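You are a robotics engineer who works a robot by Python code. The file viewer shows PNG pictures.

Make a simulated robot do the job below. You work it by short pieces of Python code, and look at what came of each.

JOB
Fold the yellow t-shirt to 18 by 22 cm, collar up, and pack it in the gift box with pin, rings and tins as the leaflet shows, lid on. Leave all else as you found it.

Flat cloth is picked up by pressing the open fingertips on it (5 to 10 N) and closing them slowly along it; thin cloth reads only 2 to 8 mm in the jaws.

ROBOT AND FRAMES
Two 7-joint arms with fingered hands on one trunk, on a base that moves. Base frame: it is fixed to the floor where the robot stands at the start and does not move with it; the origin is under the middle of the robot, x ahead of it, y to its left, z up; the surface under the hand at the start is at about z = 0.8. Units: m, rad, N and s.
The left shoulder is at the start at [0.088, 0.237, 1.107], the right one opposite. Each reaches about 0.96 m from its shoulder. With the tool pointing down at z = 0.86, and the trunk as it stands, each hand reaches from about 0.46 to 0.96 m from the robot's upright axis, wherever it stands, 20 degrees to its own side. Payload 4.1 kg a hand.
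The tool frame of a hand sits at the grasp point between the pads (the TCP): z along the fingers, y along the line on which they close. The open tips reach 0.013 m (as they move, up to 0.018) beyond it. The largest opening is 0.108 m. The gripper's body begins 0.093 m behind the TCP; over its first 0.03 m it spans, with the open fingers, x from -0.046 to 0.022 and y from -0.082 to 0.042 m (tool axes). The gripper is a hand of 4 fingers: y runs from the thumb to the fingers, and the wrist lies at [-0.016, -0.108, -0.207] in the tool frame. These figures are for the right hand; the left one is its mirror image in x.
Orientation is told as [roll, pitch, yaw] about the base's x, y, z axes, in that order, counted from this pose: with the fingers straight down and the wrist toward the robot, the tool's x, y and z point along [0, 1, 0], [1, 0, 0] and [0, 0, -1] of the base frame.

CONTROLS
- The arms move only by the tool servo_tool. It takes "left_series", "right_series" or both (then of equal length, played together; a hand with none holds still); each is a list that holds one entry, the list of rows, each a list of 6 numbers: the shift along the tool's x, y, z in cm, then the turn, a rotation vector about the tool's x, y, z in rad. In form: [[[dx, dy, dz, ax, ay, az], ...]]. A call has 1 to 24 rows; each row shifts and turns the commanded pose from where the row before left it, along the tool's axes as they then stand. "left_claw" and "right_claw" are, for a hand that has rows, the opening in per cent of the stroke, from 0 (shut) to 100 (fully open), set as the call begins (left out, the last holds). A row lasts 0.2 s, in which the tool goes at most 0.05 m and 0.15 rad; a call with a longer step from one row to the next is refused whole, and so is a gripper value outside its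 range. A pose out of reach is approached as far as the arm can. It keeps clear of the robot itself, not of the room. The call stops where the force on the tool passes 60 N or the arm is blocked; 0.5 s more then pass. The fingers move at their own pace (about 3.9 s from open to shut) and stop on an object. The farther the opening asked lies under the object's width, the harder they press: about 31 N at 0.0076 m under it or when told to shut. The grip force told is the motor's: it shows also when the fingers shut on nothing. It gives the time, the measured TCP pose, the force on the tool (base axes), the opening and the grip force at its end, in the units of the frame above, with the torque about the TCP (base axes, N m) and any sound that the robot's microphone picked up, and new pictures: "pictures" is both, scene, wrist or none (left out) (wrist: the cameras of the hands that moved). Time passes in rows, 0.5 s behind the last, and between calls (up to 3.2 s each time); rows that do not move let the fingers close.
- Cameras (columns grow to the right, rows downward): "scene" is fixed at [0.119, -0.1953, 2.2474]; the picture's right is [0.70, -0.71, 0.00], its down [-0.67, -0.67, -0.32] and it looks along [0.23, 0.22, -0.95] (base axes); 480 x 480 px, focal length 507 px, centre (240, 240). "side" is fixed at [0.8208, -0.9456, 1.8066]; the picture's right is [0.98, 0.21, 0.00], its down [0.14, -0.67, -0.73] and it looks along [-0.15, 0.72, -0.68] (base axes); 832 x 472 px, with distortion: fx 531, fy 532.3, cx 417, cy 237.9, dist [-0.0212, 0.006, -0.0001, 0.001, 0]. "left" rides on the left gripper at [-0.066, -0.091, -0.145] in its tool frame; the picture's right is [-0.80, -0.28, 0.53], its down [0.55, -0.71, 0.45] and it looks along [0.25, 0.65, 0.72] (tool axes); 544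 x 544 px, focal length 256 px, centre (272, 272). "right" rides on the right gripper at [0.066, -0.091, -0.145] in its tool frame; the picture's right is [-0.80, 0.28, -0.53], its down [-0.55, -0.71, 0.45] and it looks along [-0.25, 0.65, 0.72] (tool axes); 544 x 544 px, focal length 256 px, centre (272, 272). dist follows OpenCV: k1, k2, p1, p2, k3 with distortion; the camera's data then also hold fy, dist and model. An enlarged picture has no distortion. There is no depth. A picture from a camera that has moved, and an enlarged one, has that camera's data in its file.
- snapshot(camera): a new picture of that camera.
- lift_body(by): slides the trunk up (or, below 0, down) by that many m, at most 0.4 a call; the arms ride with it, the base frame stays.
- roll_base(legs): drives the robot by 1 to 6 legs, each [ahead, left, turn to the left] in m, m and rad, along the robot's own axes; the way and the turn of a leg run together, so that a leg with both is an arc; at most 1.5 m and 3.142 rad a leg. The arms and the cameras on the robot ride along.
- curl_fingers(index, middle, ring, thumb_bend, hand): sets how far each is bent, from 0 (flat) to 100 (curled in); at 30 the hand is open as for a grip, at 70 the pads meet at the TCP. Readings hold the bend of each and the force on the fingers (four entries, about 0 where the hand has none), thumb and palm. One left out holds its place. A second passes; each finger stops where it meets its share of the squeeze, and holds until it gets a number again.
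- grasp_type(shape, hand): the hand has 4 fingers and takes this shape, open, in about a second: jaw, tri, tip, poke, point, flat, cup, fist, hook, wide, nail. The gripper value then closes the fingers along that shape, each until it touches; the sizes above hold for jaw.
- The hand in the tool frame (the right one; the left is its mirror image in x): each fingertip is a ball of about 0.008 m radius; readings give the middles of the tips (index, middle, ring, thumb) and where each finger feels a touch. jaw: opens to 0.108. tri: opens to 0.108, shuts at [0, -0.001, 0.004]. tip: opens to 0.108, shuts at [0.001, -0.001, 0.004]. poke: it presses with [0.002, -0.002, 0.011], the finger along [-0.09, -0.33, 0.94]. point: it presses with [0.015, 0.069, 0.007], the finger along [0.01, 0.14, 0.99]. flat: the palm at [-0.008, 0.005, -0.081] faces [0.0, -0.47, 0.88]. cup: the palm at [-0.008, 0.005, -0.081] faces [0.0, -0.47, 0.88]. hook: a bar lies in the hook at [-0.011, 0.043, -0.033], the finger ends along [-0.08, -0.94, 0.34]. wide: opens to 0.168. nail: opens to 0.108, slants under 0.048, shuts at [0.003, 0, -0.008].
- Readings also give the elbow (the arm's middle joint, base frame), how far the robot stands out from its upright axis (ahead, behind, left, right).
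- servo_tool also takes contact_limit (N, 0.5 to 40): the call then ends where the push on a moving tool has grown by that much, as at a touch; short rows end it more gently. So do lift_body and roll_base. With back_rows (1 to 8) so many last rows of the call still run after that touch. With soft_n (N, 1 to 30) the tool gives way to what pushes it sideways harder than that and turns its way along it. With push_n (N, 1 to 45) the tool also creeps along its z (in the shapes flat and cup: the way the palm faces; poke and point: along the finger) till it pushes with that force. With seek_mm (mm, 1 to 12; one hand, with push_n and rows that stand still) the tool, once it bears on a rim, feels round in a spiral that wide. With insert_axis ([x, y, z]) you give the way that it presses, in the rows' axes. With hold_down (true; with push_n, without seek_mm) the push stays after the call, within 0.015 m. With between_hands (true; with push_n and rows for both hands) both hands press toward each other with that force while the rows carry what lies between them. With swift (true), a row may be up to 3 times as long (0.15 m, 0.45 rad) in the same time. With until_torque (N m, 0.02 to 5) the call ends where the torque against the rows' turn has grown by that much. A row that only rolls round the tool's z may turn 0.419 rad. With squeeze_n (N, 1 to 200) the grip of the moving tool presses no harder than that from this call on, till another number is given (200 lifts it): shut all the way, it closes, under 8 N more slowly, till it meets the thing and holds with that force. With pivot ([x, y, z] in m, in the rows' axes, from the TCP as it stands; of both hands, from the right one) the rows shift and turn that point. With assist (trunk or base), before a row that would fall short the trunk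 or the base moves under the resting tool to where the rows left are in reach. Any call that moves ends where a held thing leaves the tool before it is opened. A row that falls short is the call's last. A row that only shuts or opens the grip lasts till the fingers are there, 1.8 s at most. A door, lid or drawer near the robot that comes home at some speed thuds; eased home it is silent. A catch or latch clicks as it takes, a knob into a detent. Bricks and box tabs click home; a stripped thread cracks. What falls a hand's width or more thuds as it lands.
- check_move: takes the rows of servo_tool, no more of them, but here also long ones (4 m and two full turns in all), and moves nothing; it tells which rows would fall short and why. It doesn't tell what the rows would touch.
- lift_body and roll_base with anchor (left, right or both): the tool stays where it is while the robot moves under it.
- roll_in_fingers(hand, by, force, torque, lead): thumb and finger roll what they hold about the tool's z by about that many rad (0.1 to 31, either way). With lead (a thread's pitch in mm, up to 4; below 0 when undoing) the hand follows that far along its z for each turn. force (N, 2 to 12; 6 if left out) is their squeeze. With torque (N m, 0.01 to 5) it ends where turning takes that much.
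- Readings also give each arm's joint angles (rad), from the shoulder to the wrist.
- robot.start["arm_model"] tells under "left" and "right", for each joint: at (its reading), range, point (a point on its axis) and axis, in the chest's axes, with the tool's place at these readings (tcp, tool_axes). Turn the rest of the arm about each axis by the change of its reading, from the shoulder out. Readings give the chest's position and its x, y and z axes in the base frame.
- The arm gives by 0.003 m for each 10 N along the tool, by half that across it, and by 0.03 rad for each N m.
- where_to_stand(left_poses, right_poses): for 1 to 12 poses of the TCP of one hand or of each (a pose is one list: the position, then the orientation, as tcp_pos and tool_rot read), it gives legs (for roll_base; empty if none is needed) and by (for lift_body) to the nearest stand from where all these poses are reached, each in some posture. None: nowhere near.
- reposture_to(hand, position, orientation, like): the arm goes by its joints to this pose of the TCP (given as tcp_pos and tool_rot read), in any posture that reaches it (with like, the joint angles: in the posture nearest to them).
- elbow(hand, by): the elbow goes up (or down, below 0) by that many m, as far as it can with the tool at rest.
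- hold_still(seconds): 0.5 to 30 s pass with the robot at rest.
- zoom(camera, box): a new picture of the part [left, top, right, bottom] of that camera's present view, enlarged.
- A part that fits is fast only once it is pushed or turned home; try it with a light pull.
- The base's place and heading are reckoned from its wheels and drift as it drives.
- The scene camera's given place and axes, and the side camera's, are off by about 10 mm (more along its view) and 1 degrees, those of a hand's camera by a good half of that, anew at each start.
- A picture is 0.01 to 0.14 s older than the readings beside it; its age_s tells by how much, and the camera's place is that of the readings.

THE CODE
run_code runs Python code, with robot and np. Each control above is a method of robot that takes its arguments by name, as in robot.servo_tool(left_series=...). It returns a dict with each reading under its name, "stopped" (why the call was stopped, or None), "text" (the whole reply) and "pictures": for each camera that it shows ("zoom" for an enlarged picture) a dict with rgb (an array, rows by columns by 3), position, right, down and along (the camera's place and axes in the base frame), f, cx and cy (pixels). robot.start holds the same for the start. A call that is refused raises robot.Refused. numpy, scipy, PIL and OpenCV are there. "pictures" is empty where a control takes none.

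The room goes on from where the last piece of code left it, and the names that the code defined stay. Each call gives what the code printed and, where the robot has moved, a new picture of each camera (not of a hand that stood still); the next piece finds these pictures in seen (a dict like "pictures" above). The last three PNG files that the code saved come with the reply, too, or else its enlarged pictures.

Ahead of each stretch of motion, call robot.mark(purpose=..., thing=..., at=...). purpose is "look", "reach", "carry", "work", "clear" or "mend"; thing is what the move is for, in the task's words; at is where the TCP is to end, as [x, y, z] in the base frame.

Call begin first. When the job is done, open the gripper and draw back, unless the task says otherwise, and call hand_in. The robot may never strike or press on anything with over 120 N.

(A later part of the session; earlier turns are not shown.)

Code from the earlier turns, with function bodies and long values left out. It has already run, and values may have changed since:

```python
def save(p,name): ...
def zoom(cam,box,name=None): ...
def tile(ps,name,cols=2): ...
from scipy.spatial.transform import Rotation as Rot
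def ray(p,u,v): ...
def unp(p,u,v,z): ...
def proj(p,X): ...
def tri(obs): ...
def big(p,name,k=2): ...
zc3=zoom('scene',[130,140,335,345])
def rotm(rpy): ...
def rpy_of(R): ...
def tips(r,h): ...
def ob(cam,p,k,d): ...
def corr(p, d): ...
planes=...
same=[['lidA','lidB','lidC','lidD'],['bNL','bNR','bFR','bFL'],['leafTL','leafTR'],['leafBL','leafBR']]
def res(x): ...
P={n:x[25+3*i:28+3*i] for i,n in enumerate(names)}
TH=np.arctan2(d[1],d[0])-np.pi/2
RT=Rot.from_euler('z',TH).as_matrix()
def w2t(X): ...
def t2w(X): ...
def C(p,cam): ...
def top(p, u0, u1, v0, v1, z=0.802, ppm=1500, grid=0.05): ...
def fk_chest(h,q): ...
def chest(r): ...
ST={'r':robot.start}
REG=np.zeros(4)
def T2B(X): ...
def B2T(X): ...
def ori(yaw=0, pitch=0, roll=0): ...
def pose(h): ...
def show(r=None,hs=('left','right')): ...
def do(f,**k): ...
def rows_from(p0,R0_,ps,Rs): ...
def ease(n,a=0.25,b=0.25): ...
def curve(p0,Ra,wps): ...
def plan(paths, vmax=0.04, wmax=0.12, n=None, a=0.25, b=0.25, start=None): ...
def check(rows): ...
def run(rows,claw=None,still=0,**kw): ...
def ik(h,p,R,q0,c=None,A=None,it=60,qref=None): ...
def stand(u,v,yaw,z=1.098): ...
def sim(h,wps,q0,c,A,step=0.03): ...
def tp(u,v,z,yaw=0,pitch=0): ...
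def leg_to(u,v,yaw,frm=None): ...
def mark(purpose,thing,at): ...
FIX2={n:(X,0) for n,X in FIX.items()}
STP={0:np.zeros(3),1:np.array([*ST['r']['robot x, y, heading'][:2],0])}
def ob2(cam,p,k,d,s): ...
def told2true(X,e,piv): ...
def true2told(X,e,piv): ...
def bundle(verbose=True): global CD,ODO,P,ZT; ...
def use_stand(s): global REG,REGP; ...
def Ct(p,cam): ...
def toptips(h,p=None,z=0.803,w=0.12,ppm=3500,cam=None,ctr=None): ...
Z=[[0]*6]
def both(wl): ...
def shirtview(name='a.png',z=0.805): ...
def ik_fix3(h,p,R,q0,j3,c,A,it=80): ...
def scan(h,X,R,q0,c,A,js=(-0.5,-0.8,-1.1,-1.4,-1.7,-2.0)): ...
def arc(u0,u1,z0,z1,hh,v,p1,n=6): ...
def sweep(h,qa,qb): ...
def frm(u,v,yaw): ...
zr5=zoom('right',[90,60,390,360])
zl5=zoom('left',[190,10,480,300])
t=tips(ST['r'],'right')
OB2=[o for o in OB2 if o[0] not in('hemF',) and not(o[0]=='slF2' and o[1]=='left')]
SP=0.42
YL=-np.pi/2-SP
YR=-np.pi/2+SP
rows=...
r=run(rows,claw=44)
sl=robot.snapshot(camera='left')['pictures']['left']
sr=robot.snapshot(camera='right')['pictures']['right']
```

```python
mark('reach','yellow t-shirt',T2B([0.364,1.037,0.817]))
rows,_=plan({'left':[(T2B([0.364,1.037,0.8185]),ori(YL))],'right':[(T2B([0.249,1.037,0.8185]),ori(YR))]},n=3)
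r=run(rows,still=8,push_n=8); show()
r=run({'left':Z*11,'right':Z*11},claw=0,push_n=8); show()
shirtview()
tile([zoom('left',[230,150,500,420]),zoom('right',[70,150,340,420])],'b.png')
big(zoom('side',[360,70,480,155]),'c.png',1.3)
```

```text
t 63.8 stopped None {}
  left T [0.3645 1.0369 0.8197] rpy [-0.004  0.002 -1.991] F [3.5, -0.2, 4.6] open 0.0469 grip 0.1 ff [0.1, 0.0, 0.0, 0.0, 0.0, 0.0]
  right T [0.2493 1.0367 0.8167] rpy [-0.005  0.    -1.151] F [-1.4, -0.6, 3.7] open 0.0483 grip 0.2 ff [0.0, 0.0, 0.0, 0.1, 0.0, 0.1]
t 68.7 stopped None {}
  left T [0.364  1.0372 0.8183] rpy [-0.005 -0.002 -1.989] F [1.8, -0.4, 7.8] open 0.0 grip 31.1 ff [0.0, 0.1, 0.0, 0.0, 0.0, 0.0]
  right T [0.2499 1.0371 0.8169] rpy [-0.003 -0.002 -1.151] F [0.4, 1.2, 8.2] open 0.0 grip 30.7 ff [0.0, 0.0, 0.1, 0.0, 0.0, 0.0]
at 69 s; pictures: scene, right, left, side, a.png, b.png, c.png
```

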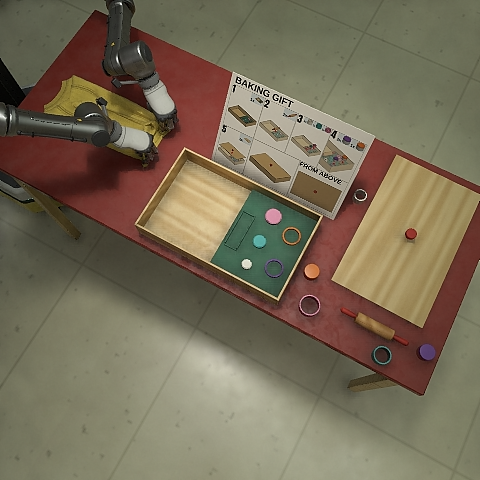

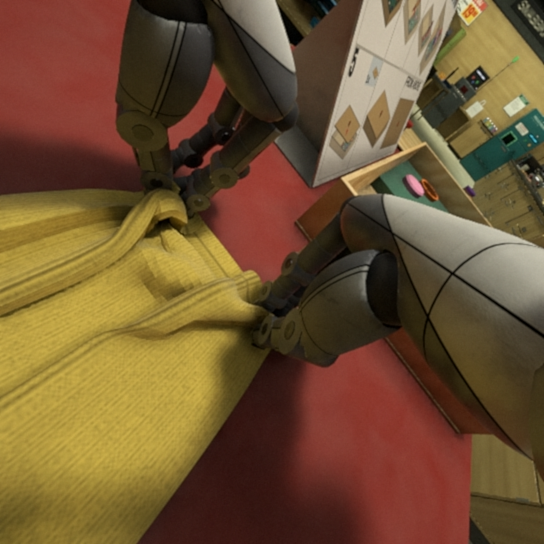

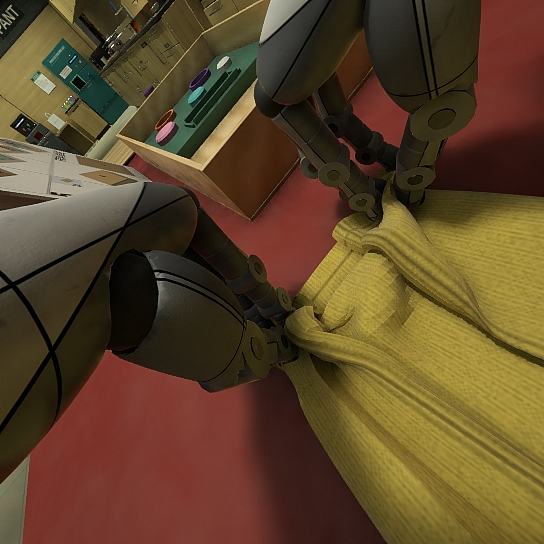

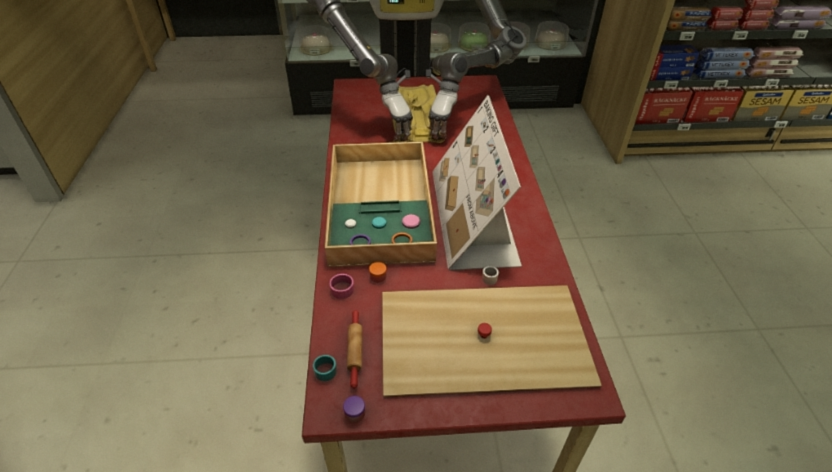

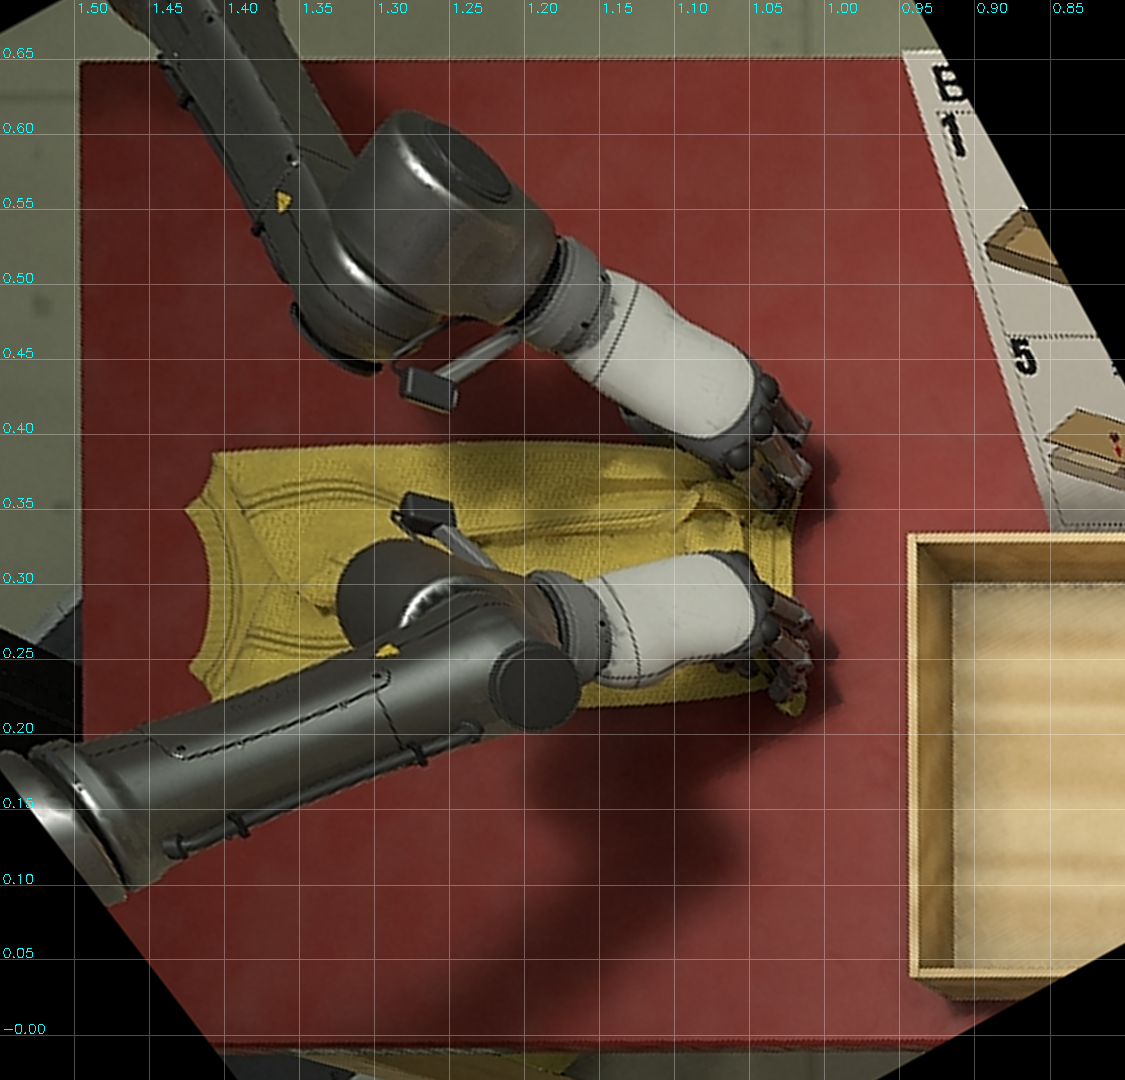

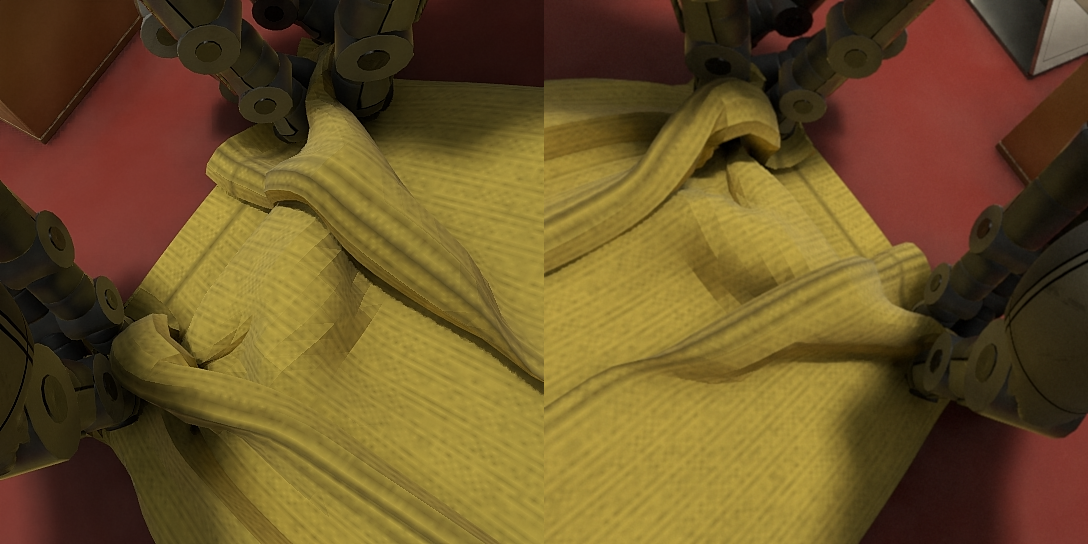

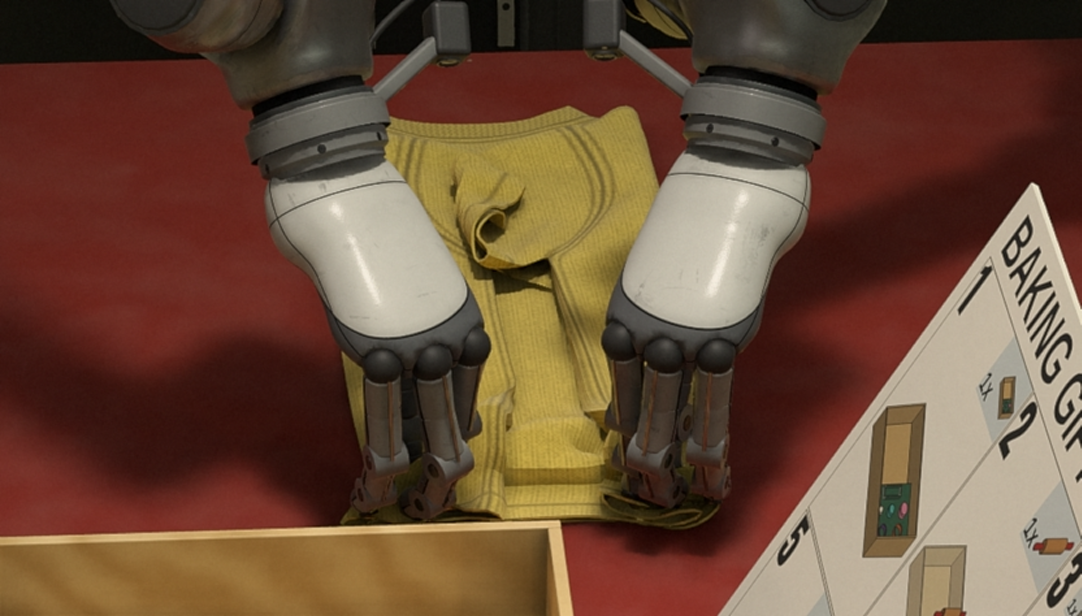

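```python
def oriT(yaw,tilt):
    # tilt about the table's u axis: fingers lean toward -v
    ax=Rot.from_euler('z',TH+REG[3]).apply([1,0,0])
    return Rot.from_rotvec(-ax*tilt).as_matrix()@ori(yaw)
print((RT.T@oriT(YL,0.3))[:,2])
def pair(wl,uL=0.364,uR=0.250):
    return {'left':[(T2B([uL+du,v,z]),oriT(YL,t)) for du,v,z,t in wl],'right':[(T2B([uR+du,v,z]),oriT(YR,t)) for du,v,z,t in wl]}
rows,tr=plan(pair([(0,1.046,0.855,0.0),(-0.001,1.075,0.897,0.04),(-0.002,1.125,0.932,0.1)]),vmax=0.018,b=0.15)
check(rows)
mark('work','yellow t-shirt',T2B([0.36,1.357,0.838]))
r=run(rows); show(); print(r['right_joint angles'])
big(zoom('side',[350,40,500,155]),'c.png',1.3)
```

```text
[-0.0017 -0.2955 -0.9553]
['every row is in reach', 'left fingertips at the last pose, as now bent (base frame): [[0.526, 0.66, 0.924], [0.544, 0.658, 0.924], [0.564, 0.66, 0.93], [0.537, 0.675, 0.924]]', 'right fingertips at the last pose, as now bent (base frame): [[0.436, 0.635, 0.923], [0.426, 0.623, 0.924], [0.405, 0.614, 0.929], [0.418, 0.642, 0.923]]']
t 72.0 stopped None {}
  left T [0.3617 1.1245 0.9289] rpy [ 0.042 -0.086 -1.991] F [2.9, -1.1, 1.9] open 0.0 grip 30.6 ff [0.0, 0.1, 0.0, 0.0, 0.0, 0.0]
  right T [0.2464 1.1256 0.9281] rpy [-0.04  -0.089 -1.151] F [1.1, -0.3, 0.0] open 0.0 grip 30.8 ff [0.1, 0.0, 0.1, 0.0, 0.0, 0.0]
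[1.937, 0.766, -2.023, 1.728, -2.046, 0.576, -1.82]
at 72 s; pictures: scene, right, left, side, c.png
```

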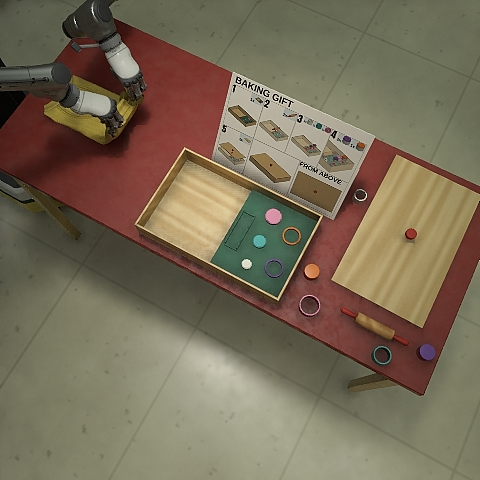

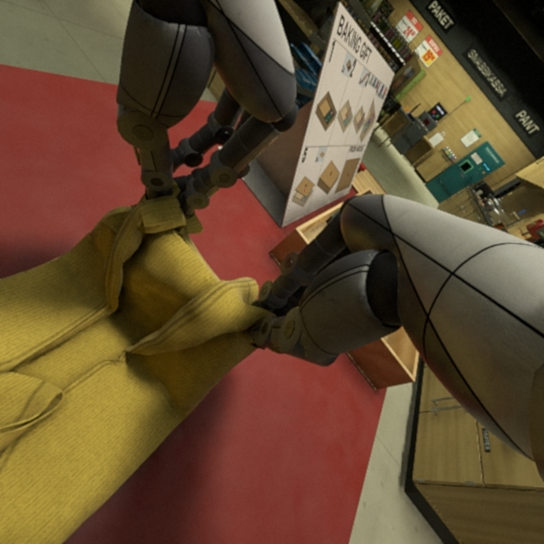

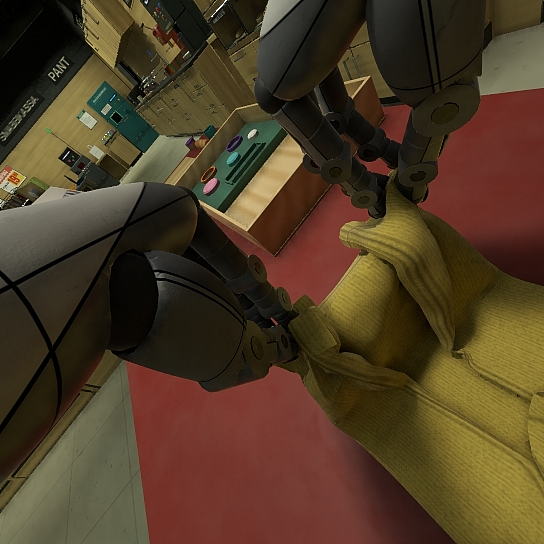

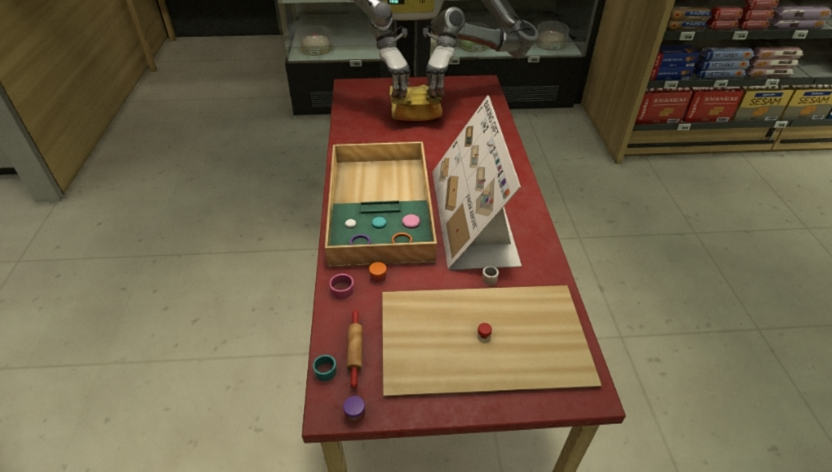

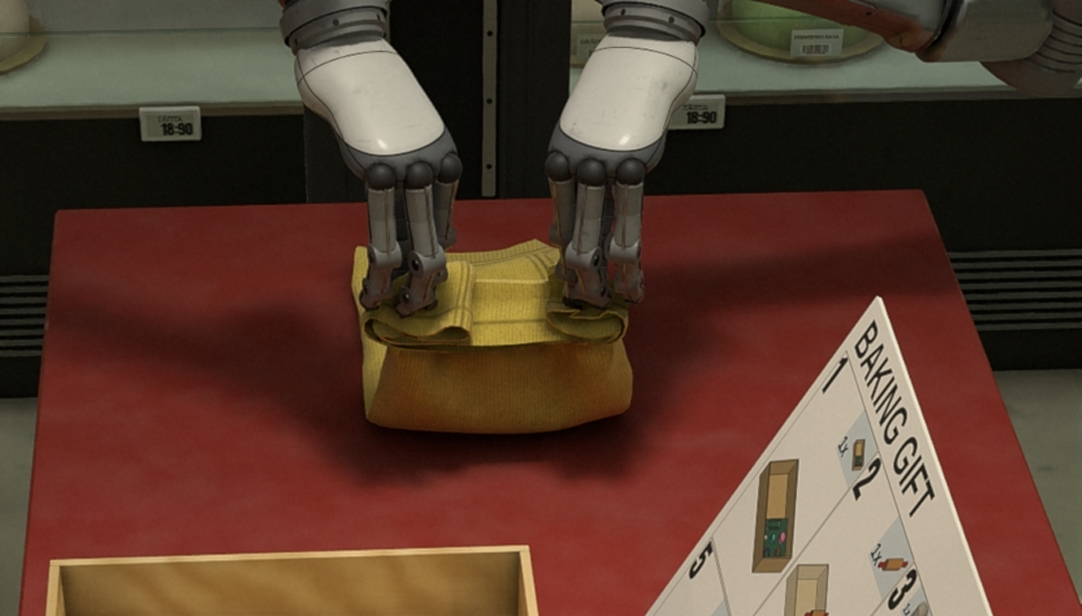

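```python
r=do(robot.roll_base,legs=[[-0.14,0,0]]); show()
rows,tr=plan(pair([(-0.004,1.305,0.905,0.2),(-0.005,1.340,0.868,0.28),(-0.005,1.357,0.840,0.33)]),vmax=0.016,a=0.15)
check(rows)
shirtview()
```

```text
t 73.9 stopped None {}
  left T [0.3633 1.2637 0.9284] rpy [ 0.042 -0.086 -1.991] F [1.8, -2.0, 1.1] open 0.0 grip 30.6 ff [0.0, 0.1, 0.0, 0.0, 0.1, 0.0]
  right T [0.2477 1.2648 0.9285] rpy [-0.04  -0.089 -1.151] F [1.2, 0.4, 0.9] open 0.0 grip 30.8 ff [0.0, 0.1, 0.1, 0.0, 0.1, 0.0]
['every row is in reach', 'left fingertips at the last pose, as now bent (base frame): [[0.46, 0.882, 0.835], [0.478, 0.881, 0.838], [0.498, 0.884, 0.844], [0.471, 0.896, 0.833]]', 'right fingertips at the last pose, as now bent (base frame): [[0.372, 0.856, 0.835], [0.361, 0.844, 0.838], [0.34, 0.837, 0.843], [0.355, 0.862, 0.833]]']
at 74 s; pictures: scene, right, left, side, a.png
```

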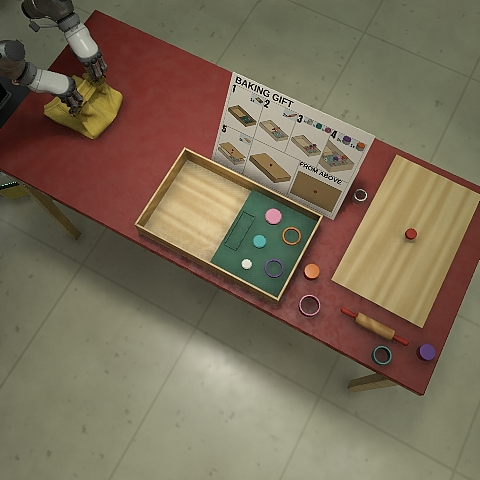

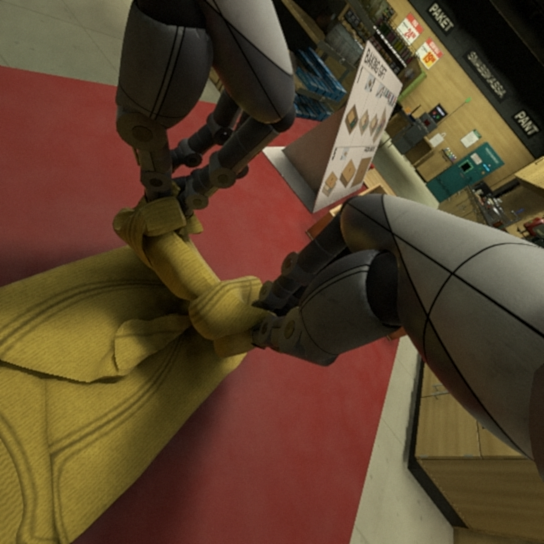

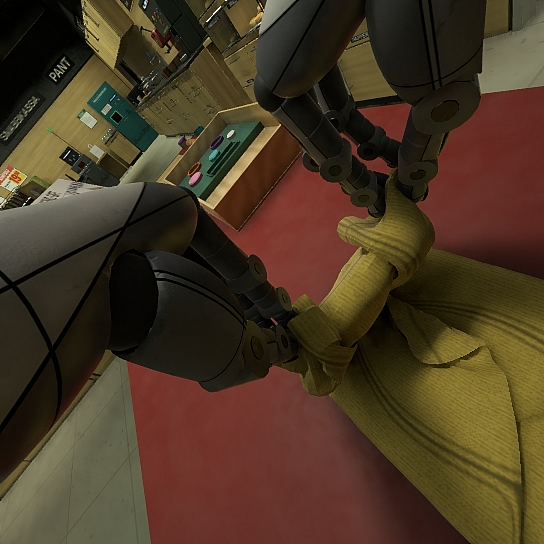

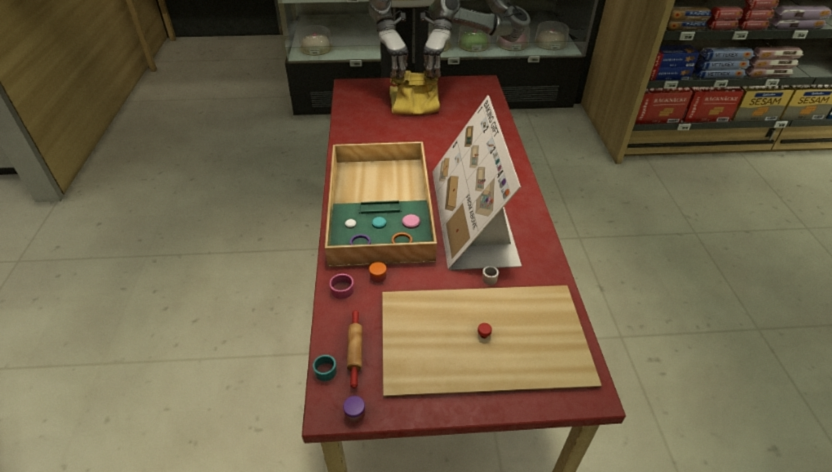

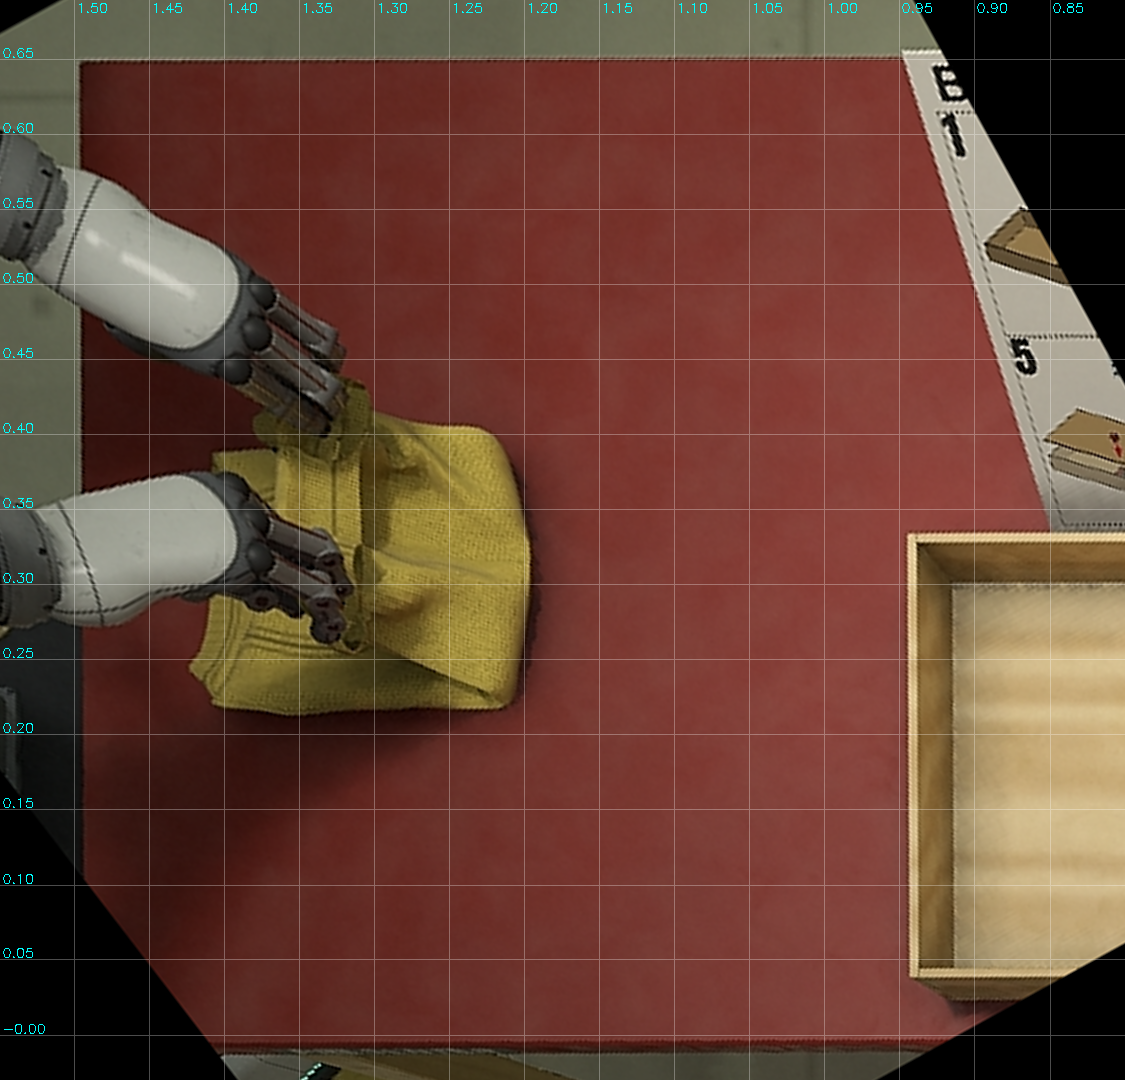

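```python
r=run(rows,still=1); show(); print(r['right_joint angles'])
def pack(name='a.png',z=0.815,box=[20,40,160,180],win=(0.15,0.47,1.12,1.50)):
    p=zoom('scene',box); q=zoom('side',[365,65,475,128])
    tile([top(Ct(p,'scene'),*win,z=z,ppm=2200,grid=0.02),top(Ct(q,'side'),*win,z=z,ppm=2200,grid=0.02)],name); return p,q
p,q=pack(); big(q,'b.png',1.3)
```

```text
t 77.4 stopped None {}
  left T [0.3594 1.3576 0.8404] rpy [ 0.141 -0.297 -2.015] F [3.0, -0.4, 2.8] open 0.0 grip 31.0 ff [0.0, 0.0, 0.0, 0.1, 0.1, 0.1]
  right T [0.2454 1.3565 0.8399] rpy [-0.14  -0.297 -1.13 ] F [0.9, -0.2, 2.2] open 0.0 grip 31.7 ff [0.0, 0.1, 0.1, 0.0, 0.0, 0.1]
[1.634, 0.731, -1.871, 2.161, -2.808, 1.169, -1.325]
at 78 s; pictures: scene, right, left, side, a.png, b.png
```

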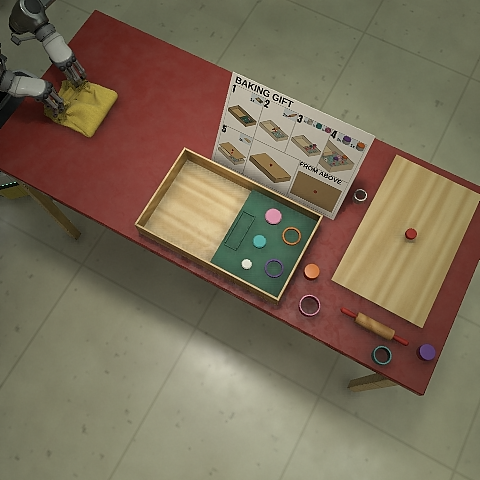

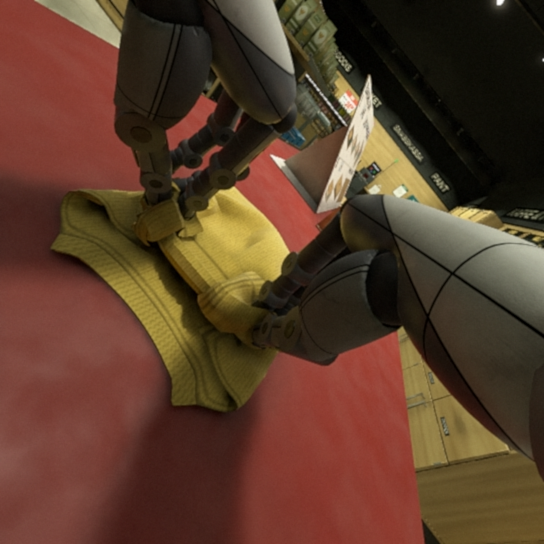

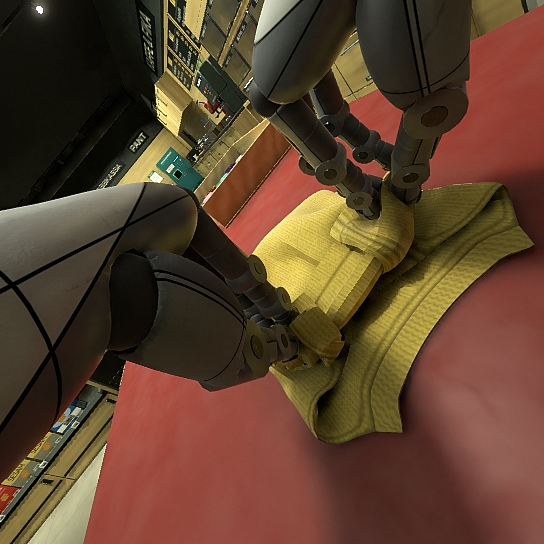

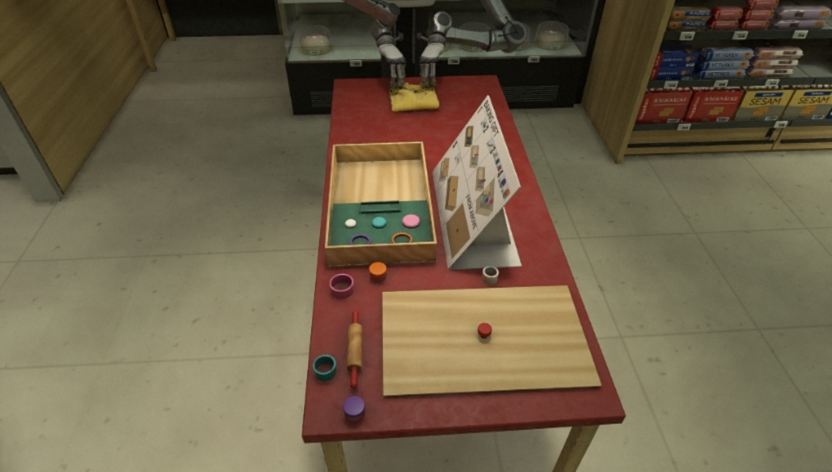

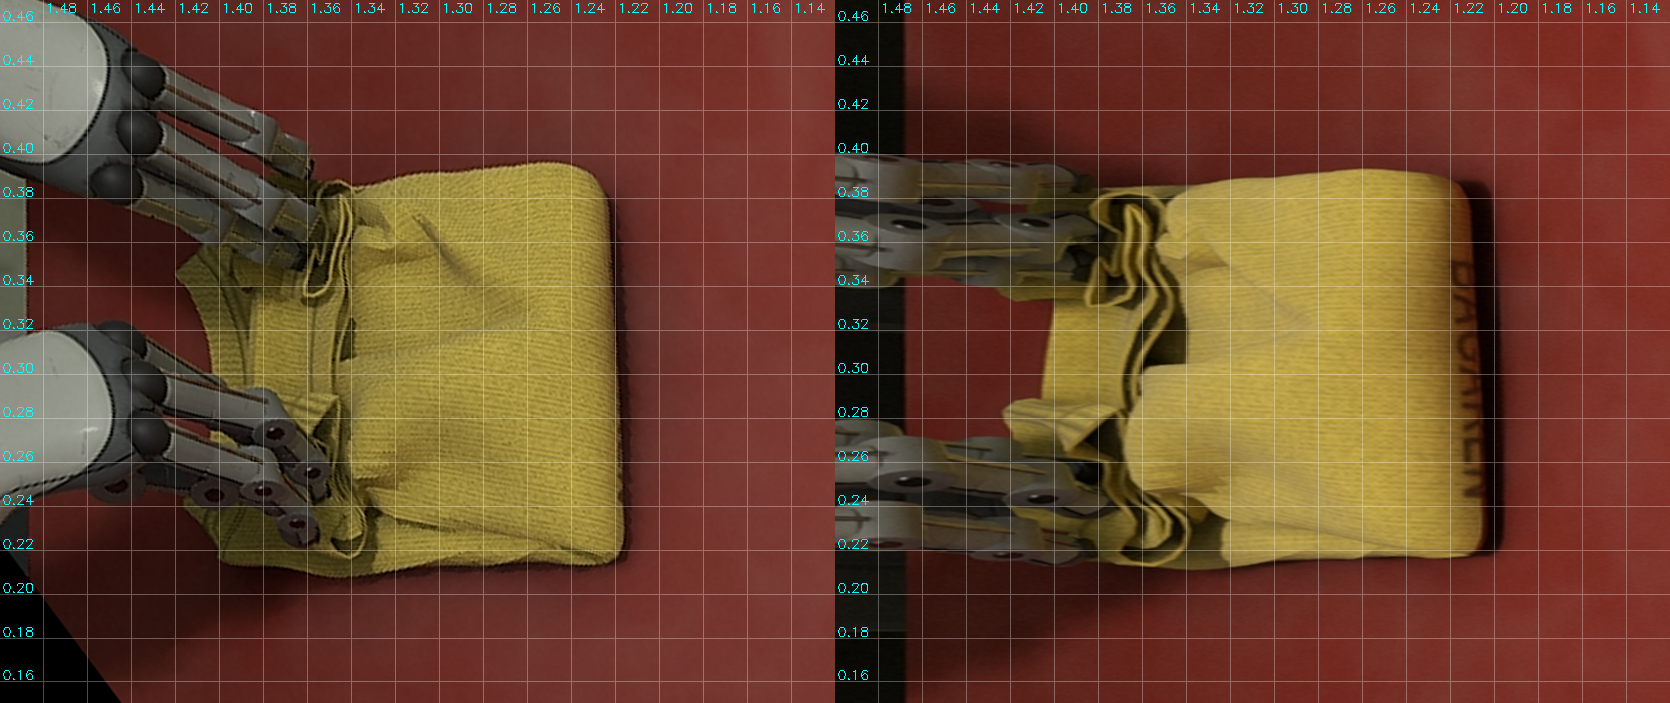

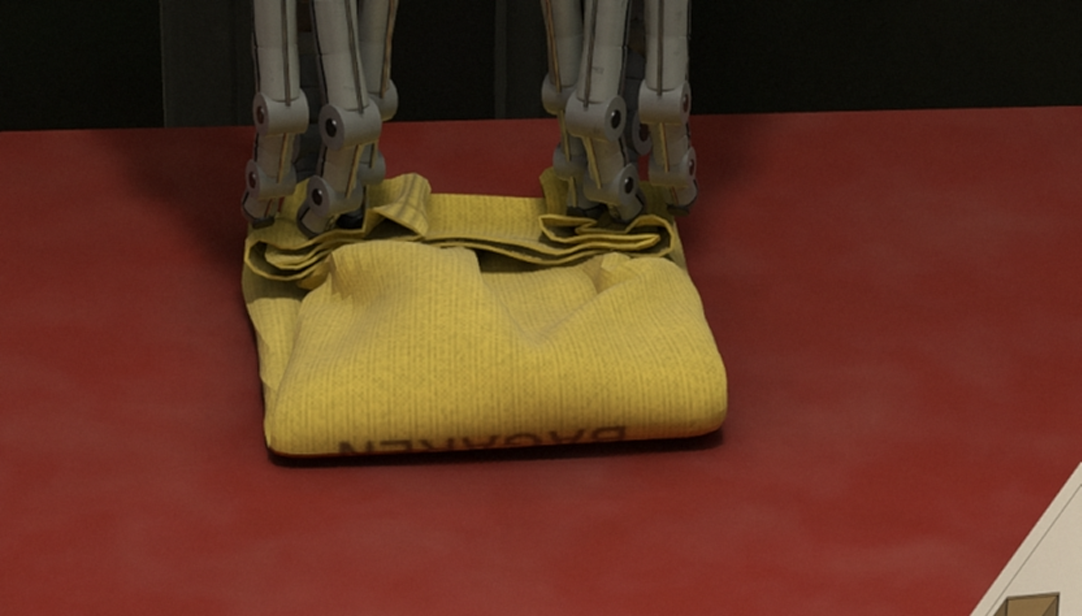

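```python
mark('clear','yellow t-shirt',T2B([0.36,1.355,0.858]))
rows,tr=plan(pair([(-0.005,1.355,0.858,0.15)]),n=5)
rows={h:Z*3+r for h,r in rows.items()}
r=run(rows,claw=50); show()
p,q=pack(); big(q,'b.png',1.3)
```

```text
t 80.4 stopped None {}
  left T [0.3592 1.355  0.858 ] rpy [ 0.058 -0.14  -1.993] F [3.3, -0.4, 1.1] open 0.0547 grip 0.0 ff [0.0, 0.0, 0.0, 0.0, 0.1, 0.1]
  right T [0.2455 1.3548 0.8578] rpy [-0.063 -0.143 -1.146] F [-0.1, 1.2, 0.1] open 0.0534 grip 0.1 ff [0.1, 0.0, 0.0, 0.0, 0.0, 0.0]
at 80 s; pictures: scene, right, left, side, a.png, b.png
```

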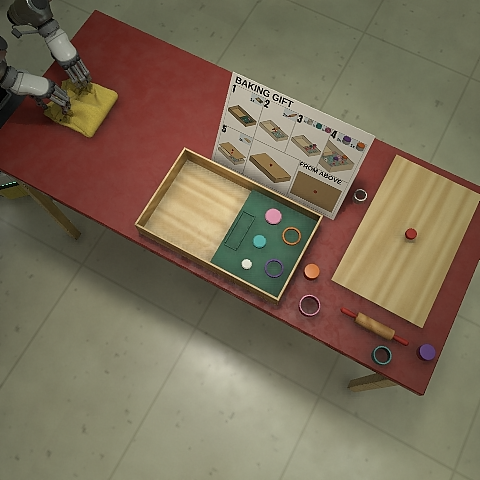

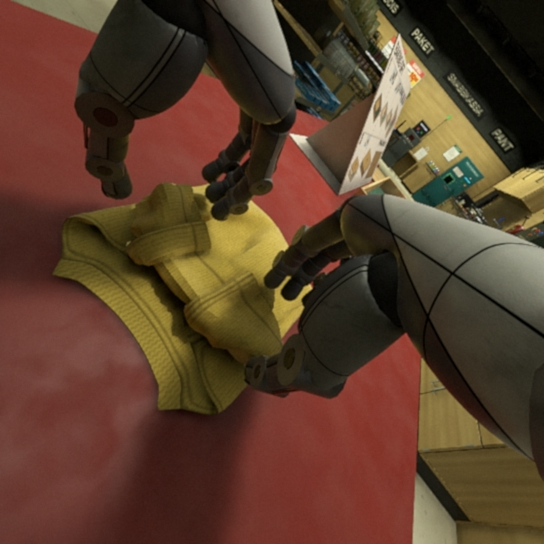

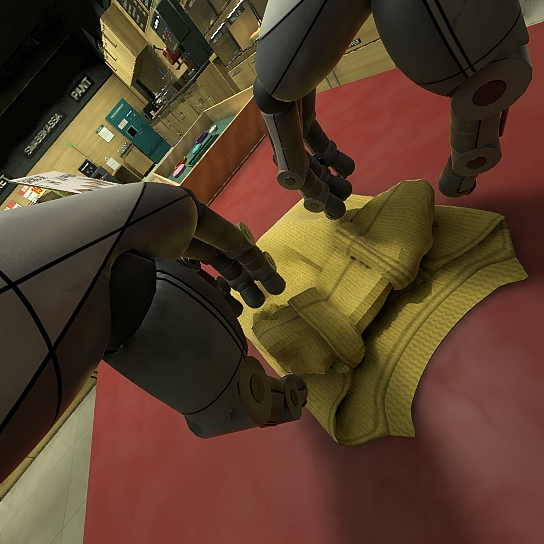

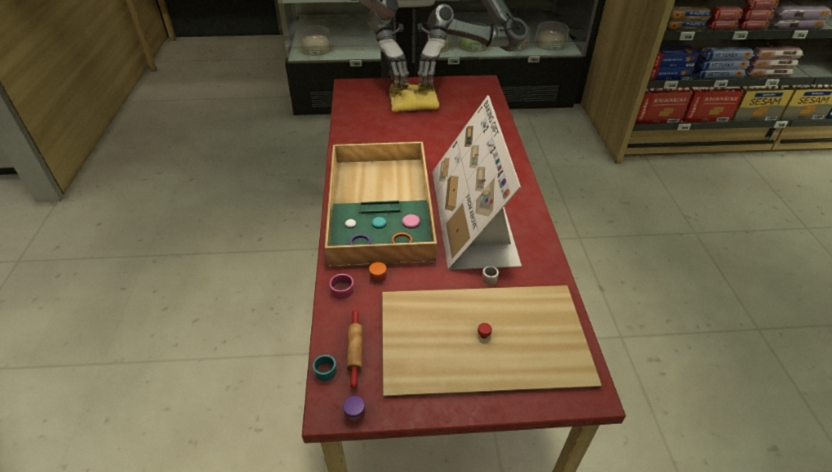

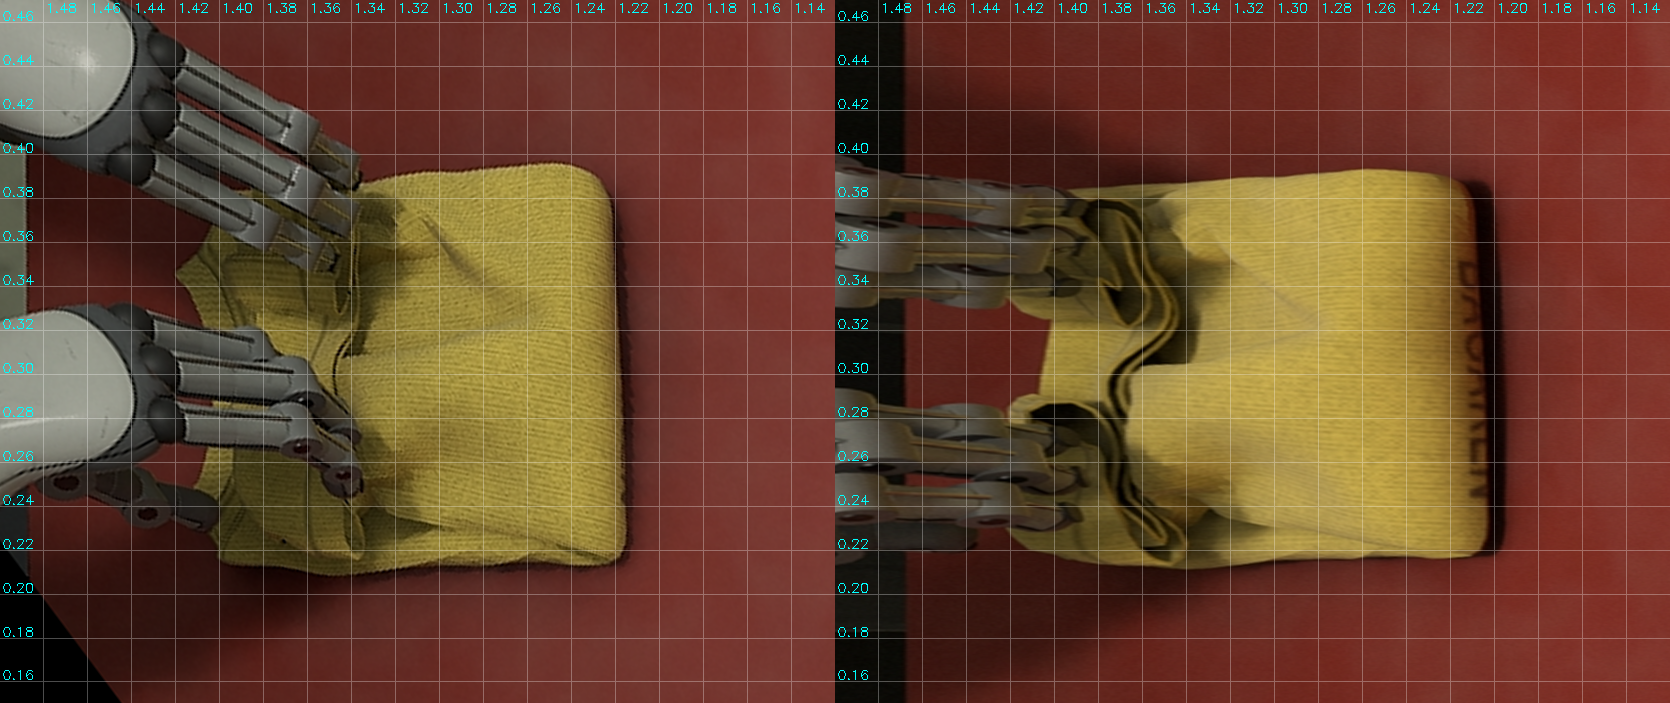

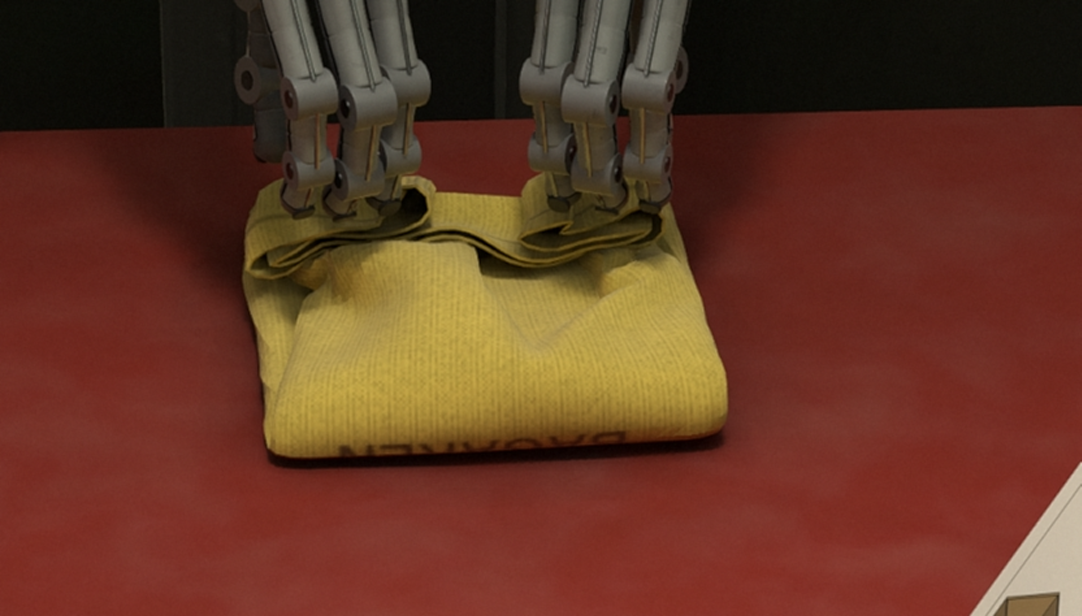

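```python
SP=0.32; YL=-np.pi/2-SP; YR=-np.pi/2+SP
def pair2(wl):
    return {'left':[(T2B([uL,v+dv,z]),oriT(YL,t)) for uL,uR,v,dv,z,t in wl],'right':[(T2B([uR,v,z]),oriT(YR,t)) for uL,uR,v,dv,z,t in wl]}
for tau in(-0.55,-0.45):
    rows,tr=plan(pair2([(0.362,0.243,1.335,0,0.885,0.05),(0.367,0.240,1.25,0,0.895,tau*0.75),(0.368,0.239,1.222,0.004,0.862,tau),(0.368,0.239,1.222,0.004,0.83,tau)]),vmax=0.022)
    print(len(rows['left'])); r_=robot.check_move(**{h+'_series':[x] for h,x in rows.items()}); print(r_['text'])
c,A=chest(ST['r'])
scan('right',[0.239,1.222,0.83],oriT(YR,-0.55),[1.4,0.67,-1.2,1.14,-2.0,1.17,-2.57],c,A)
scan('left',[0.368,1.222,0.83],oriT(YL,-0.55),ST['r']['left_joint angles'],c,A)
```

```text
11
every row is in reach
left fingertips at the last pose, as now bent (base frame): [[0.502, 0.735, 0.81], [0.521, 0.735, 0.807], [0.539, 0.734, 0.807], [0.52, 0.795, 0.844]]
right fingertips at the last pose, as now bent (base frame): [[0.416, 0.707, 0.81], [0.402, 0.698, 0.808], [0.386, 0.686, 0.808], [0.37, 0.749, 0.844]]
11
every row is in reach
left fingertips at the last pose, as now bent (base frame): [[0.503, 0.733, 0.813], [0.522, 0.733, 0.81], [0.54, 0.732, 0.811], [0.52, 0.796, 0.841]]
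right fingertips at the last pose, as now bent (base frame): [[0.416, 0.705, 0.813], [0.402, 0.696, 0.81], [0.387, 0.684, 0.811], [0.37, 0.75, 0.841]]
right [0.239, 1.222, 0.83] -0.5:0.02(z1.02) -0.8:0.07(z1.05) -1.1:0.10(z1.09) -1.4:0.10(z1.12) -1.7:0.07(z1.15) -2.0:-0.00(z1.19)
left [0.368, 1.222, 0.83] -0.5:0.27(z0.97) -0.8:0.44(z1.02) -1.1:0.64(z1.07) -1.4:0.84(z1.13) -1.7:0.87(z1.18) -2.0:0.57(z1.23)
at 80 s; pictures: scene, side
```

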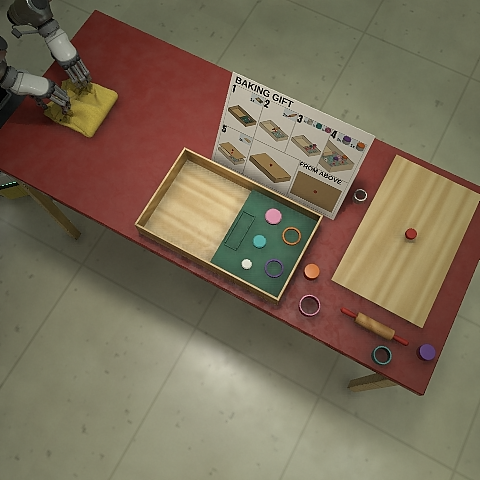

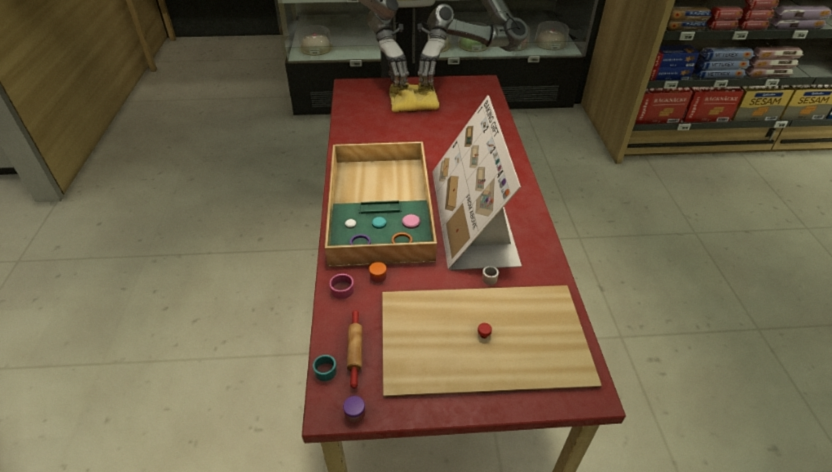

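```python
TAU=-0.52
rows,tr=plan(pair2([(0.360,0.245,1.352,0,0.88,0.1),(0.364,0.242,1.30,0,0.898,-0.12),(0.367,0.240,1.24,0.003,0.885,TAU*0.88),(0.368,0.239,1.222,0.004,0.848,TAU)]),vmax=0.022)
check(rows)
mark('reach','yellow t-shirt',T2B([0.368,1.226,0.848]))
r=run(rows); show(); print(r['right_joint angles']); print(B2T(tips(r,'left')),B2T(tips(r,'right')))
p,q=pack(); big(q,'b.png',1.3)
```

```text
['every row is in reach', 'left fingertips at the last pose, as now bent (base frame): [[0.503, 0.734, 0.829], [0.521, 0.734, 0.826], [0.539, 0.733, 0.826], [0.52, 0.795, 0.861]]', 'right fingertips at the last pose, as now bent (base frame): [[0.416, 0.706, 0.829], [0.402, 0.697, 0.826], [0.386, 0.686, 0.827], [0.37, 0.749, 0.861]]']
t 83.1 stopped None {}
  left T [0.3677 1.2256 0.8477] rpy [-0.178  0.489 -1.935] F [1.7, -1.2, 1.7] open 0.0547 grip 0.2 ff [0.1, 0.1, 0.0, 0.1, 0.0, 0.0]
  right T [0.2384 1.2223 0.8478] rpy [ 0.182  0.49  -1.204] F [-0.5, -0.5, 2.3] open 0.0534 grip 0.1 ff [0.1, 0.0, 0.0, 0.0, 0.1, 0.0]
[1.548, 0.574, -1.819, 0.944, -1.056, 0.988, -2.899]
[[0.3477 1.2013 0.8298]
 [0.3663 1.1959 0.8266]
 [0.3838 1.1894 0.8256]
 [0.3811 1.2546 0.8608]] [[0.2572 1.1985 0.8276]
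 [0.2409 1.1932 0.8259]
 [0.2229 1.1859 0.8271]
 [0.2241 1.2519 0.8609]]
at 83 s; pictures: scene, right, left, side, a.png, b.png
```

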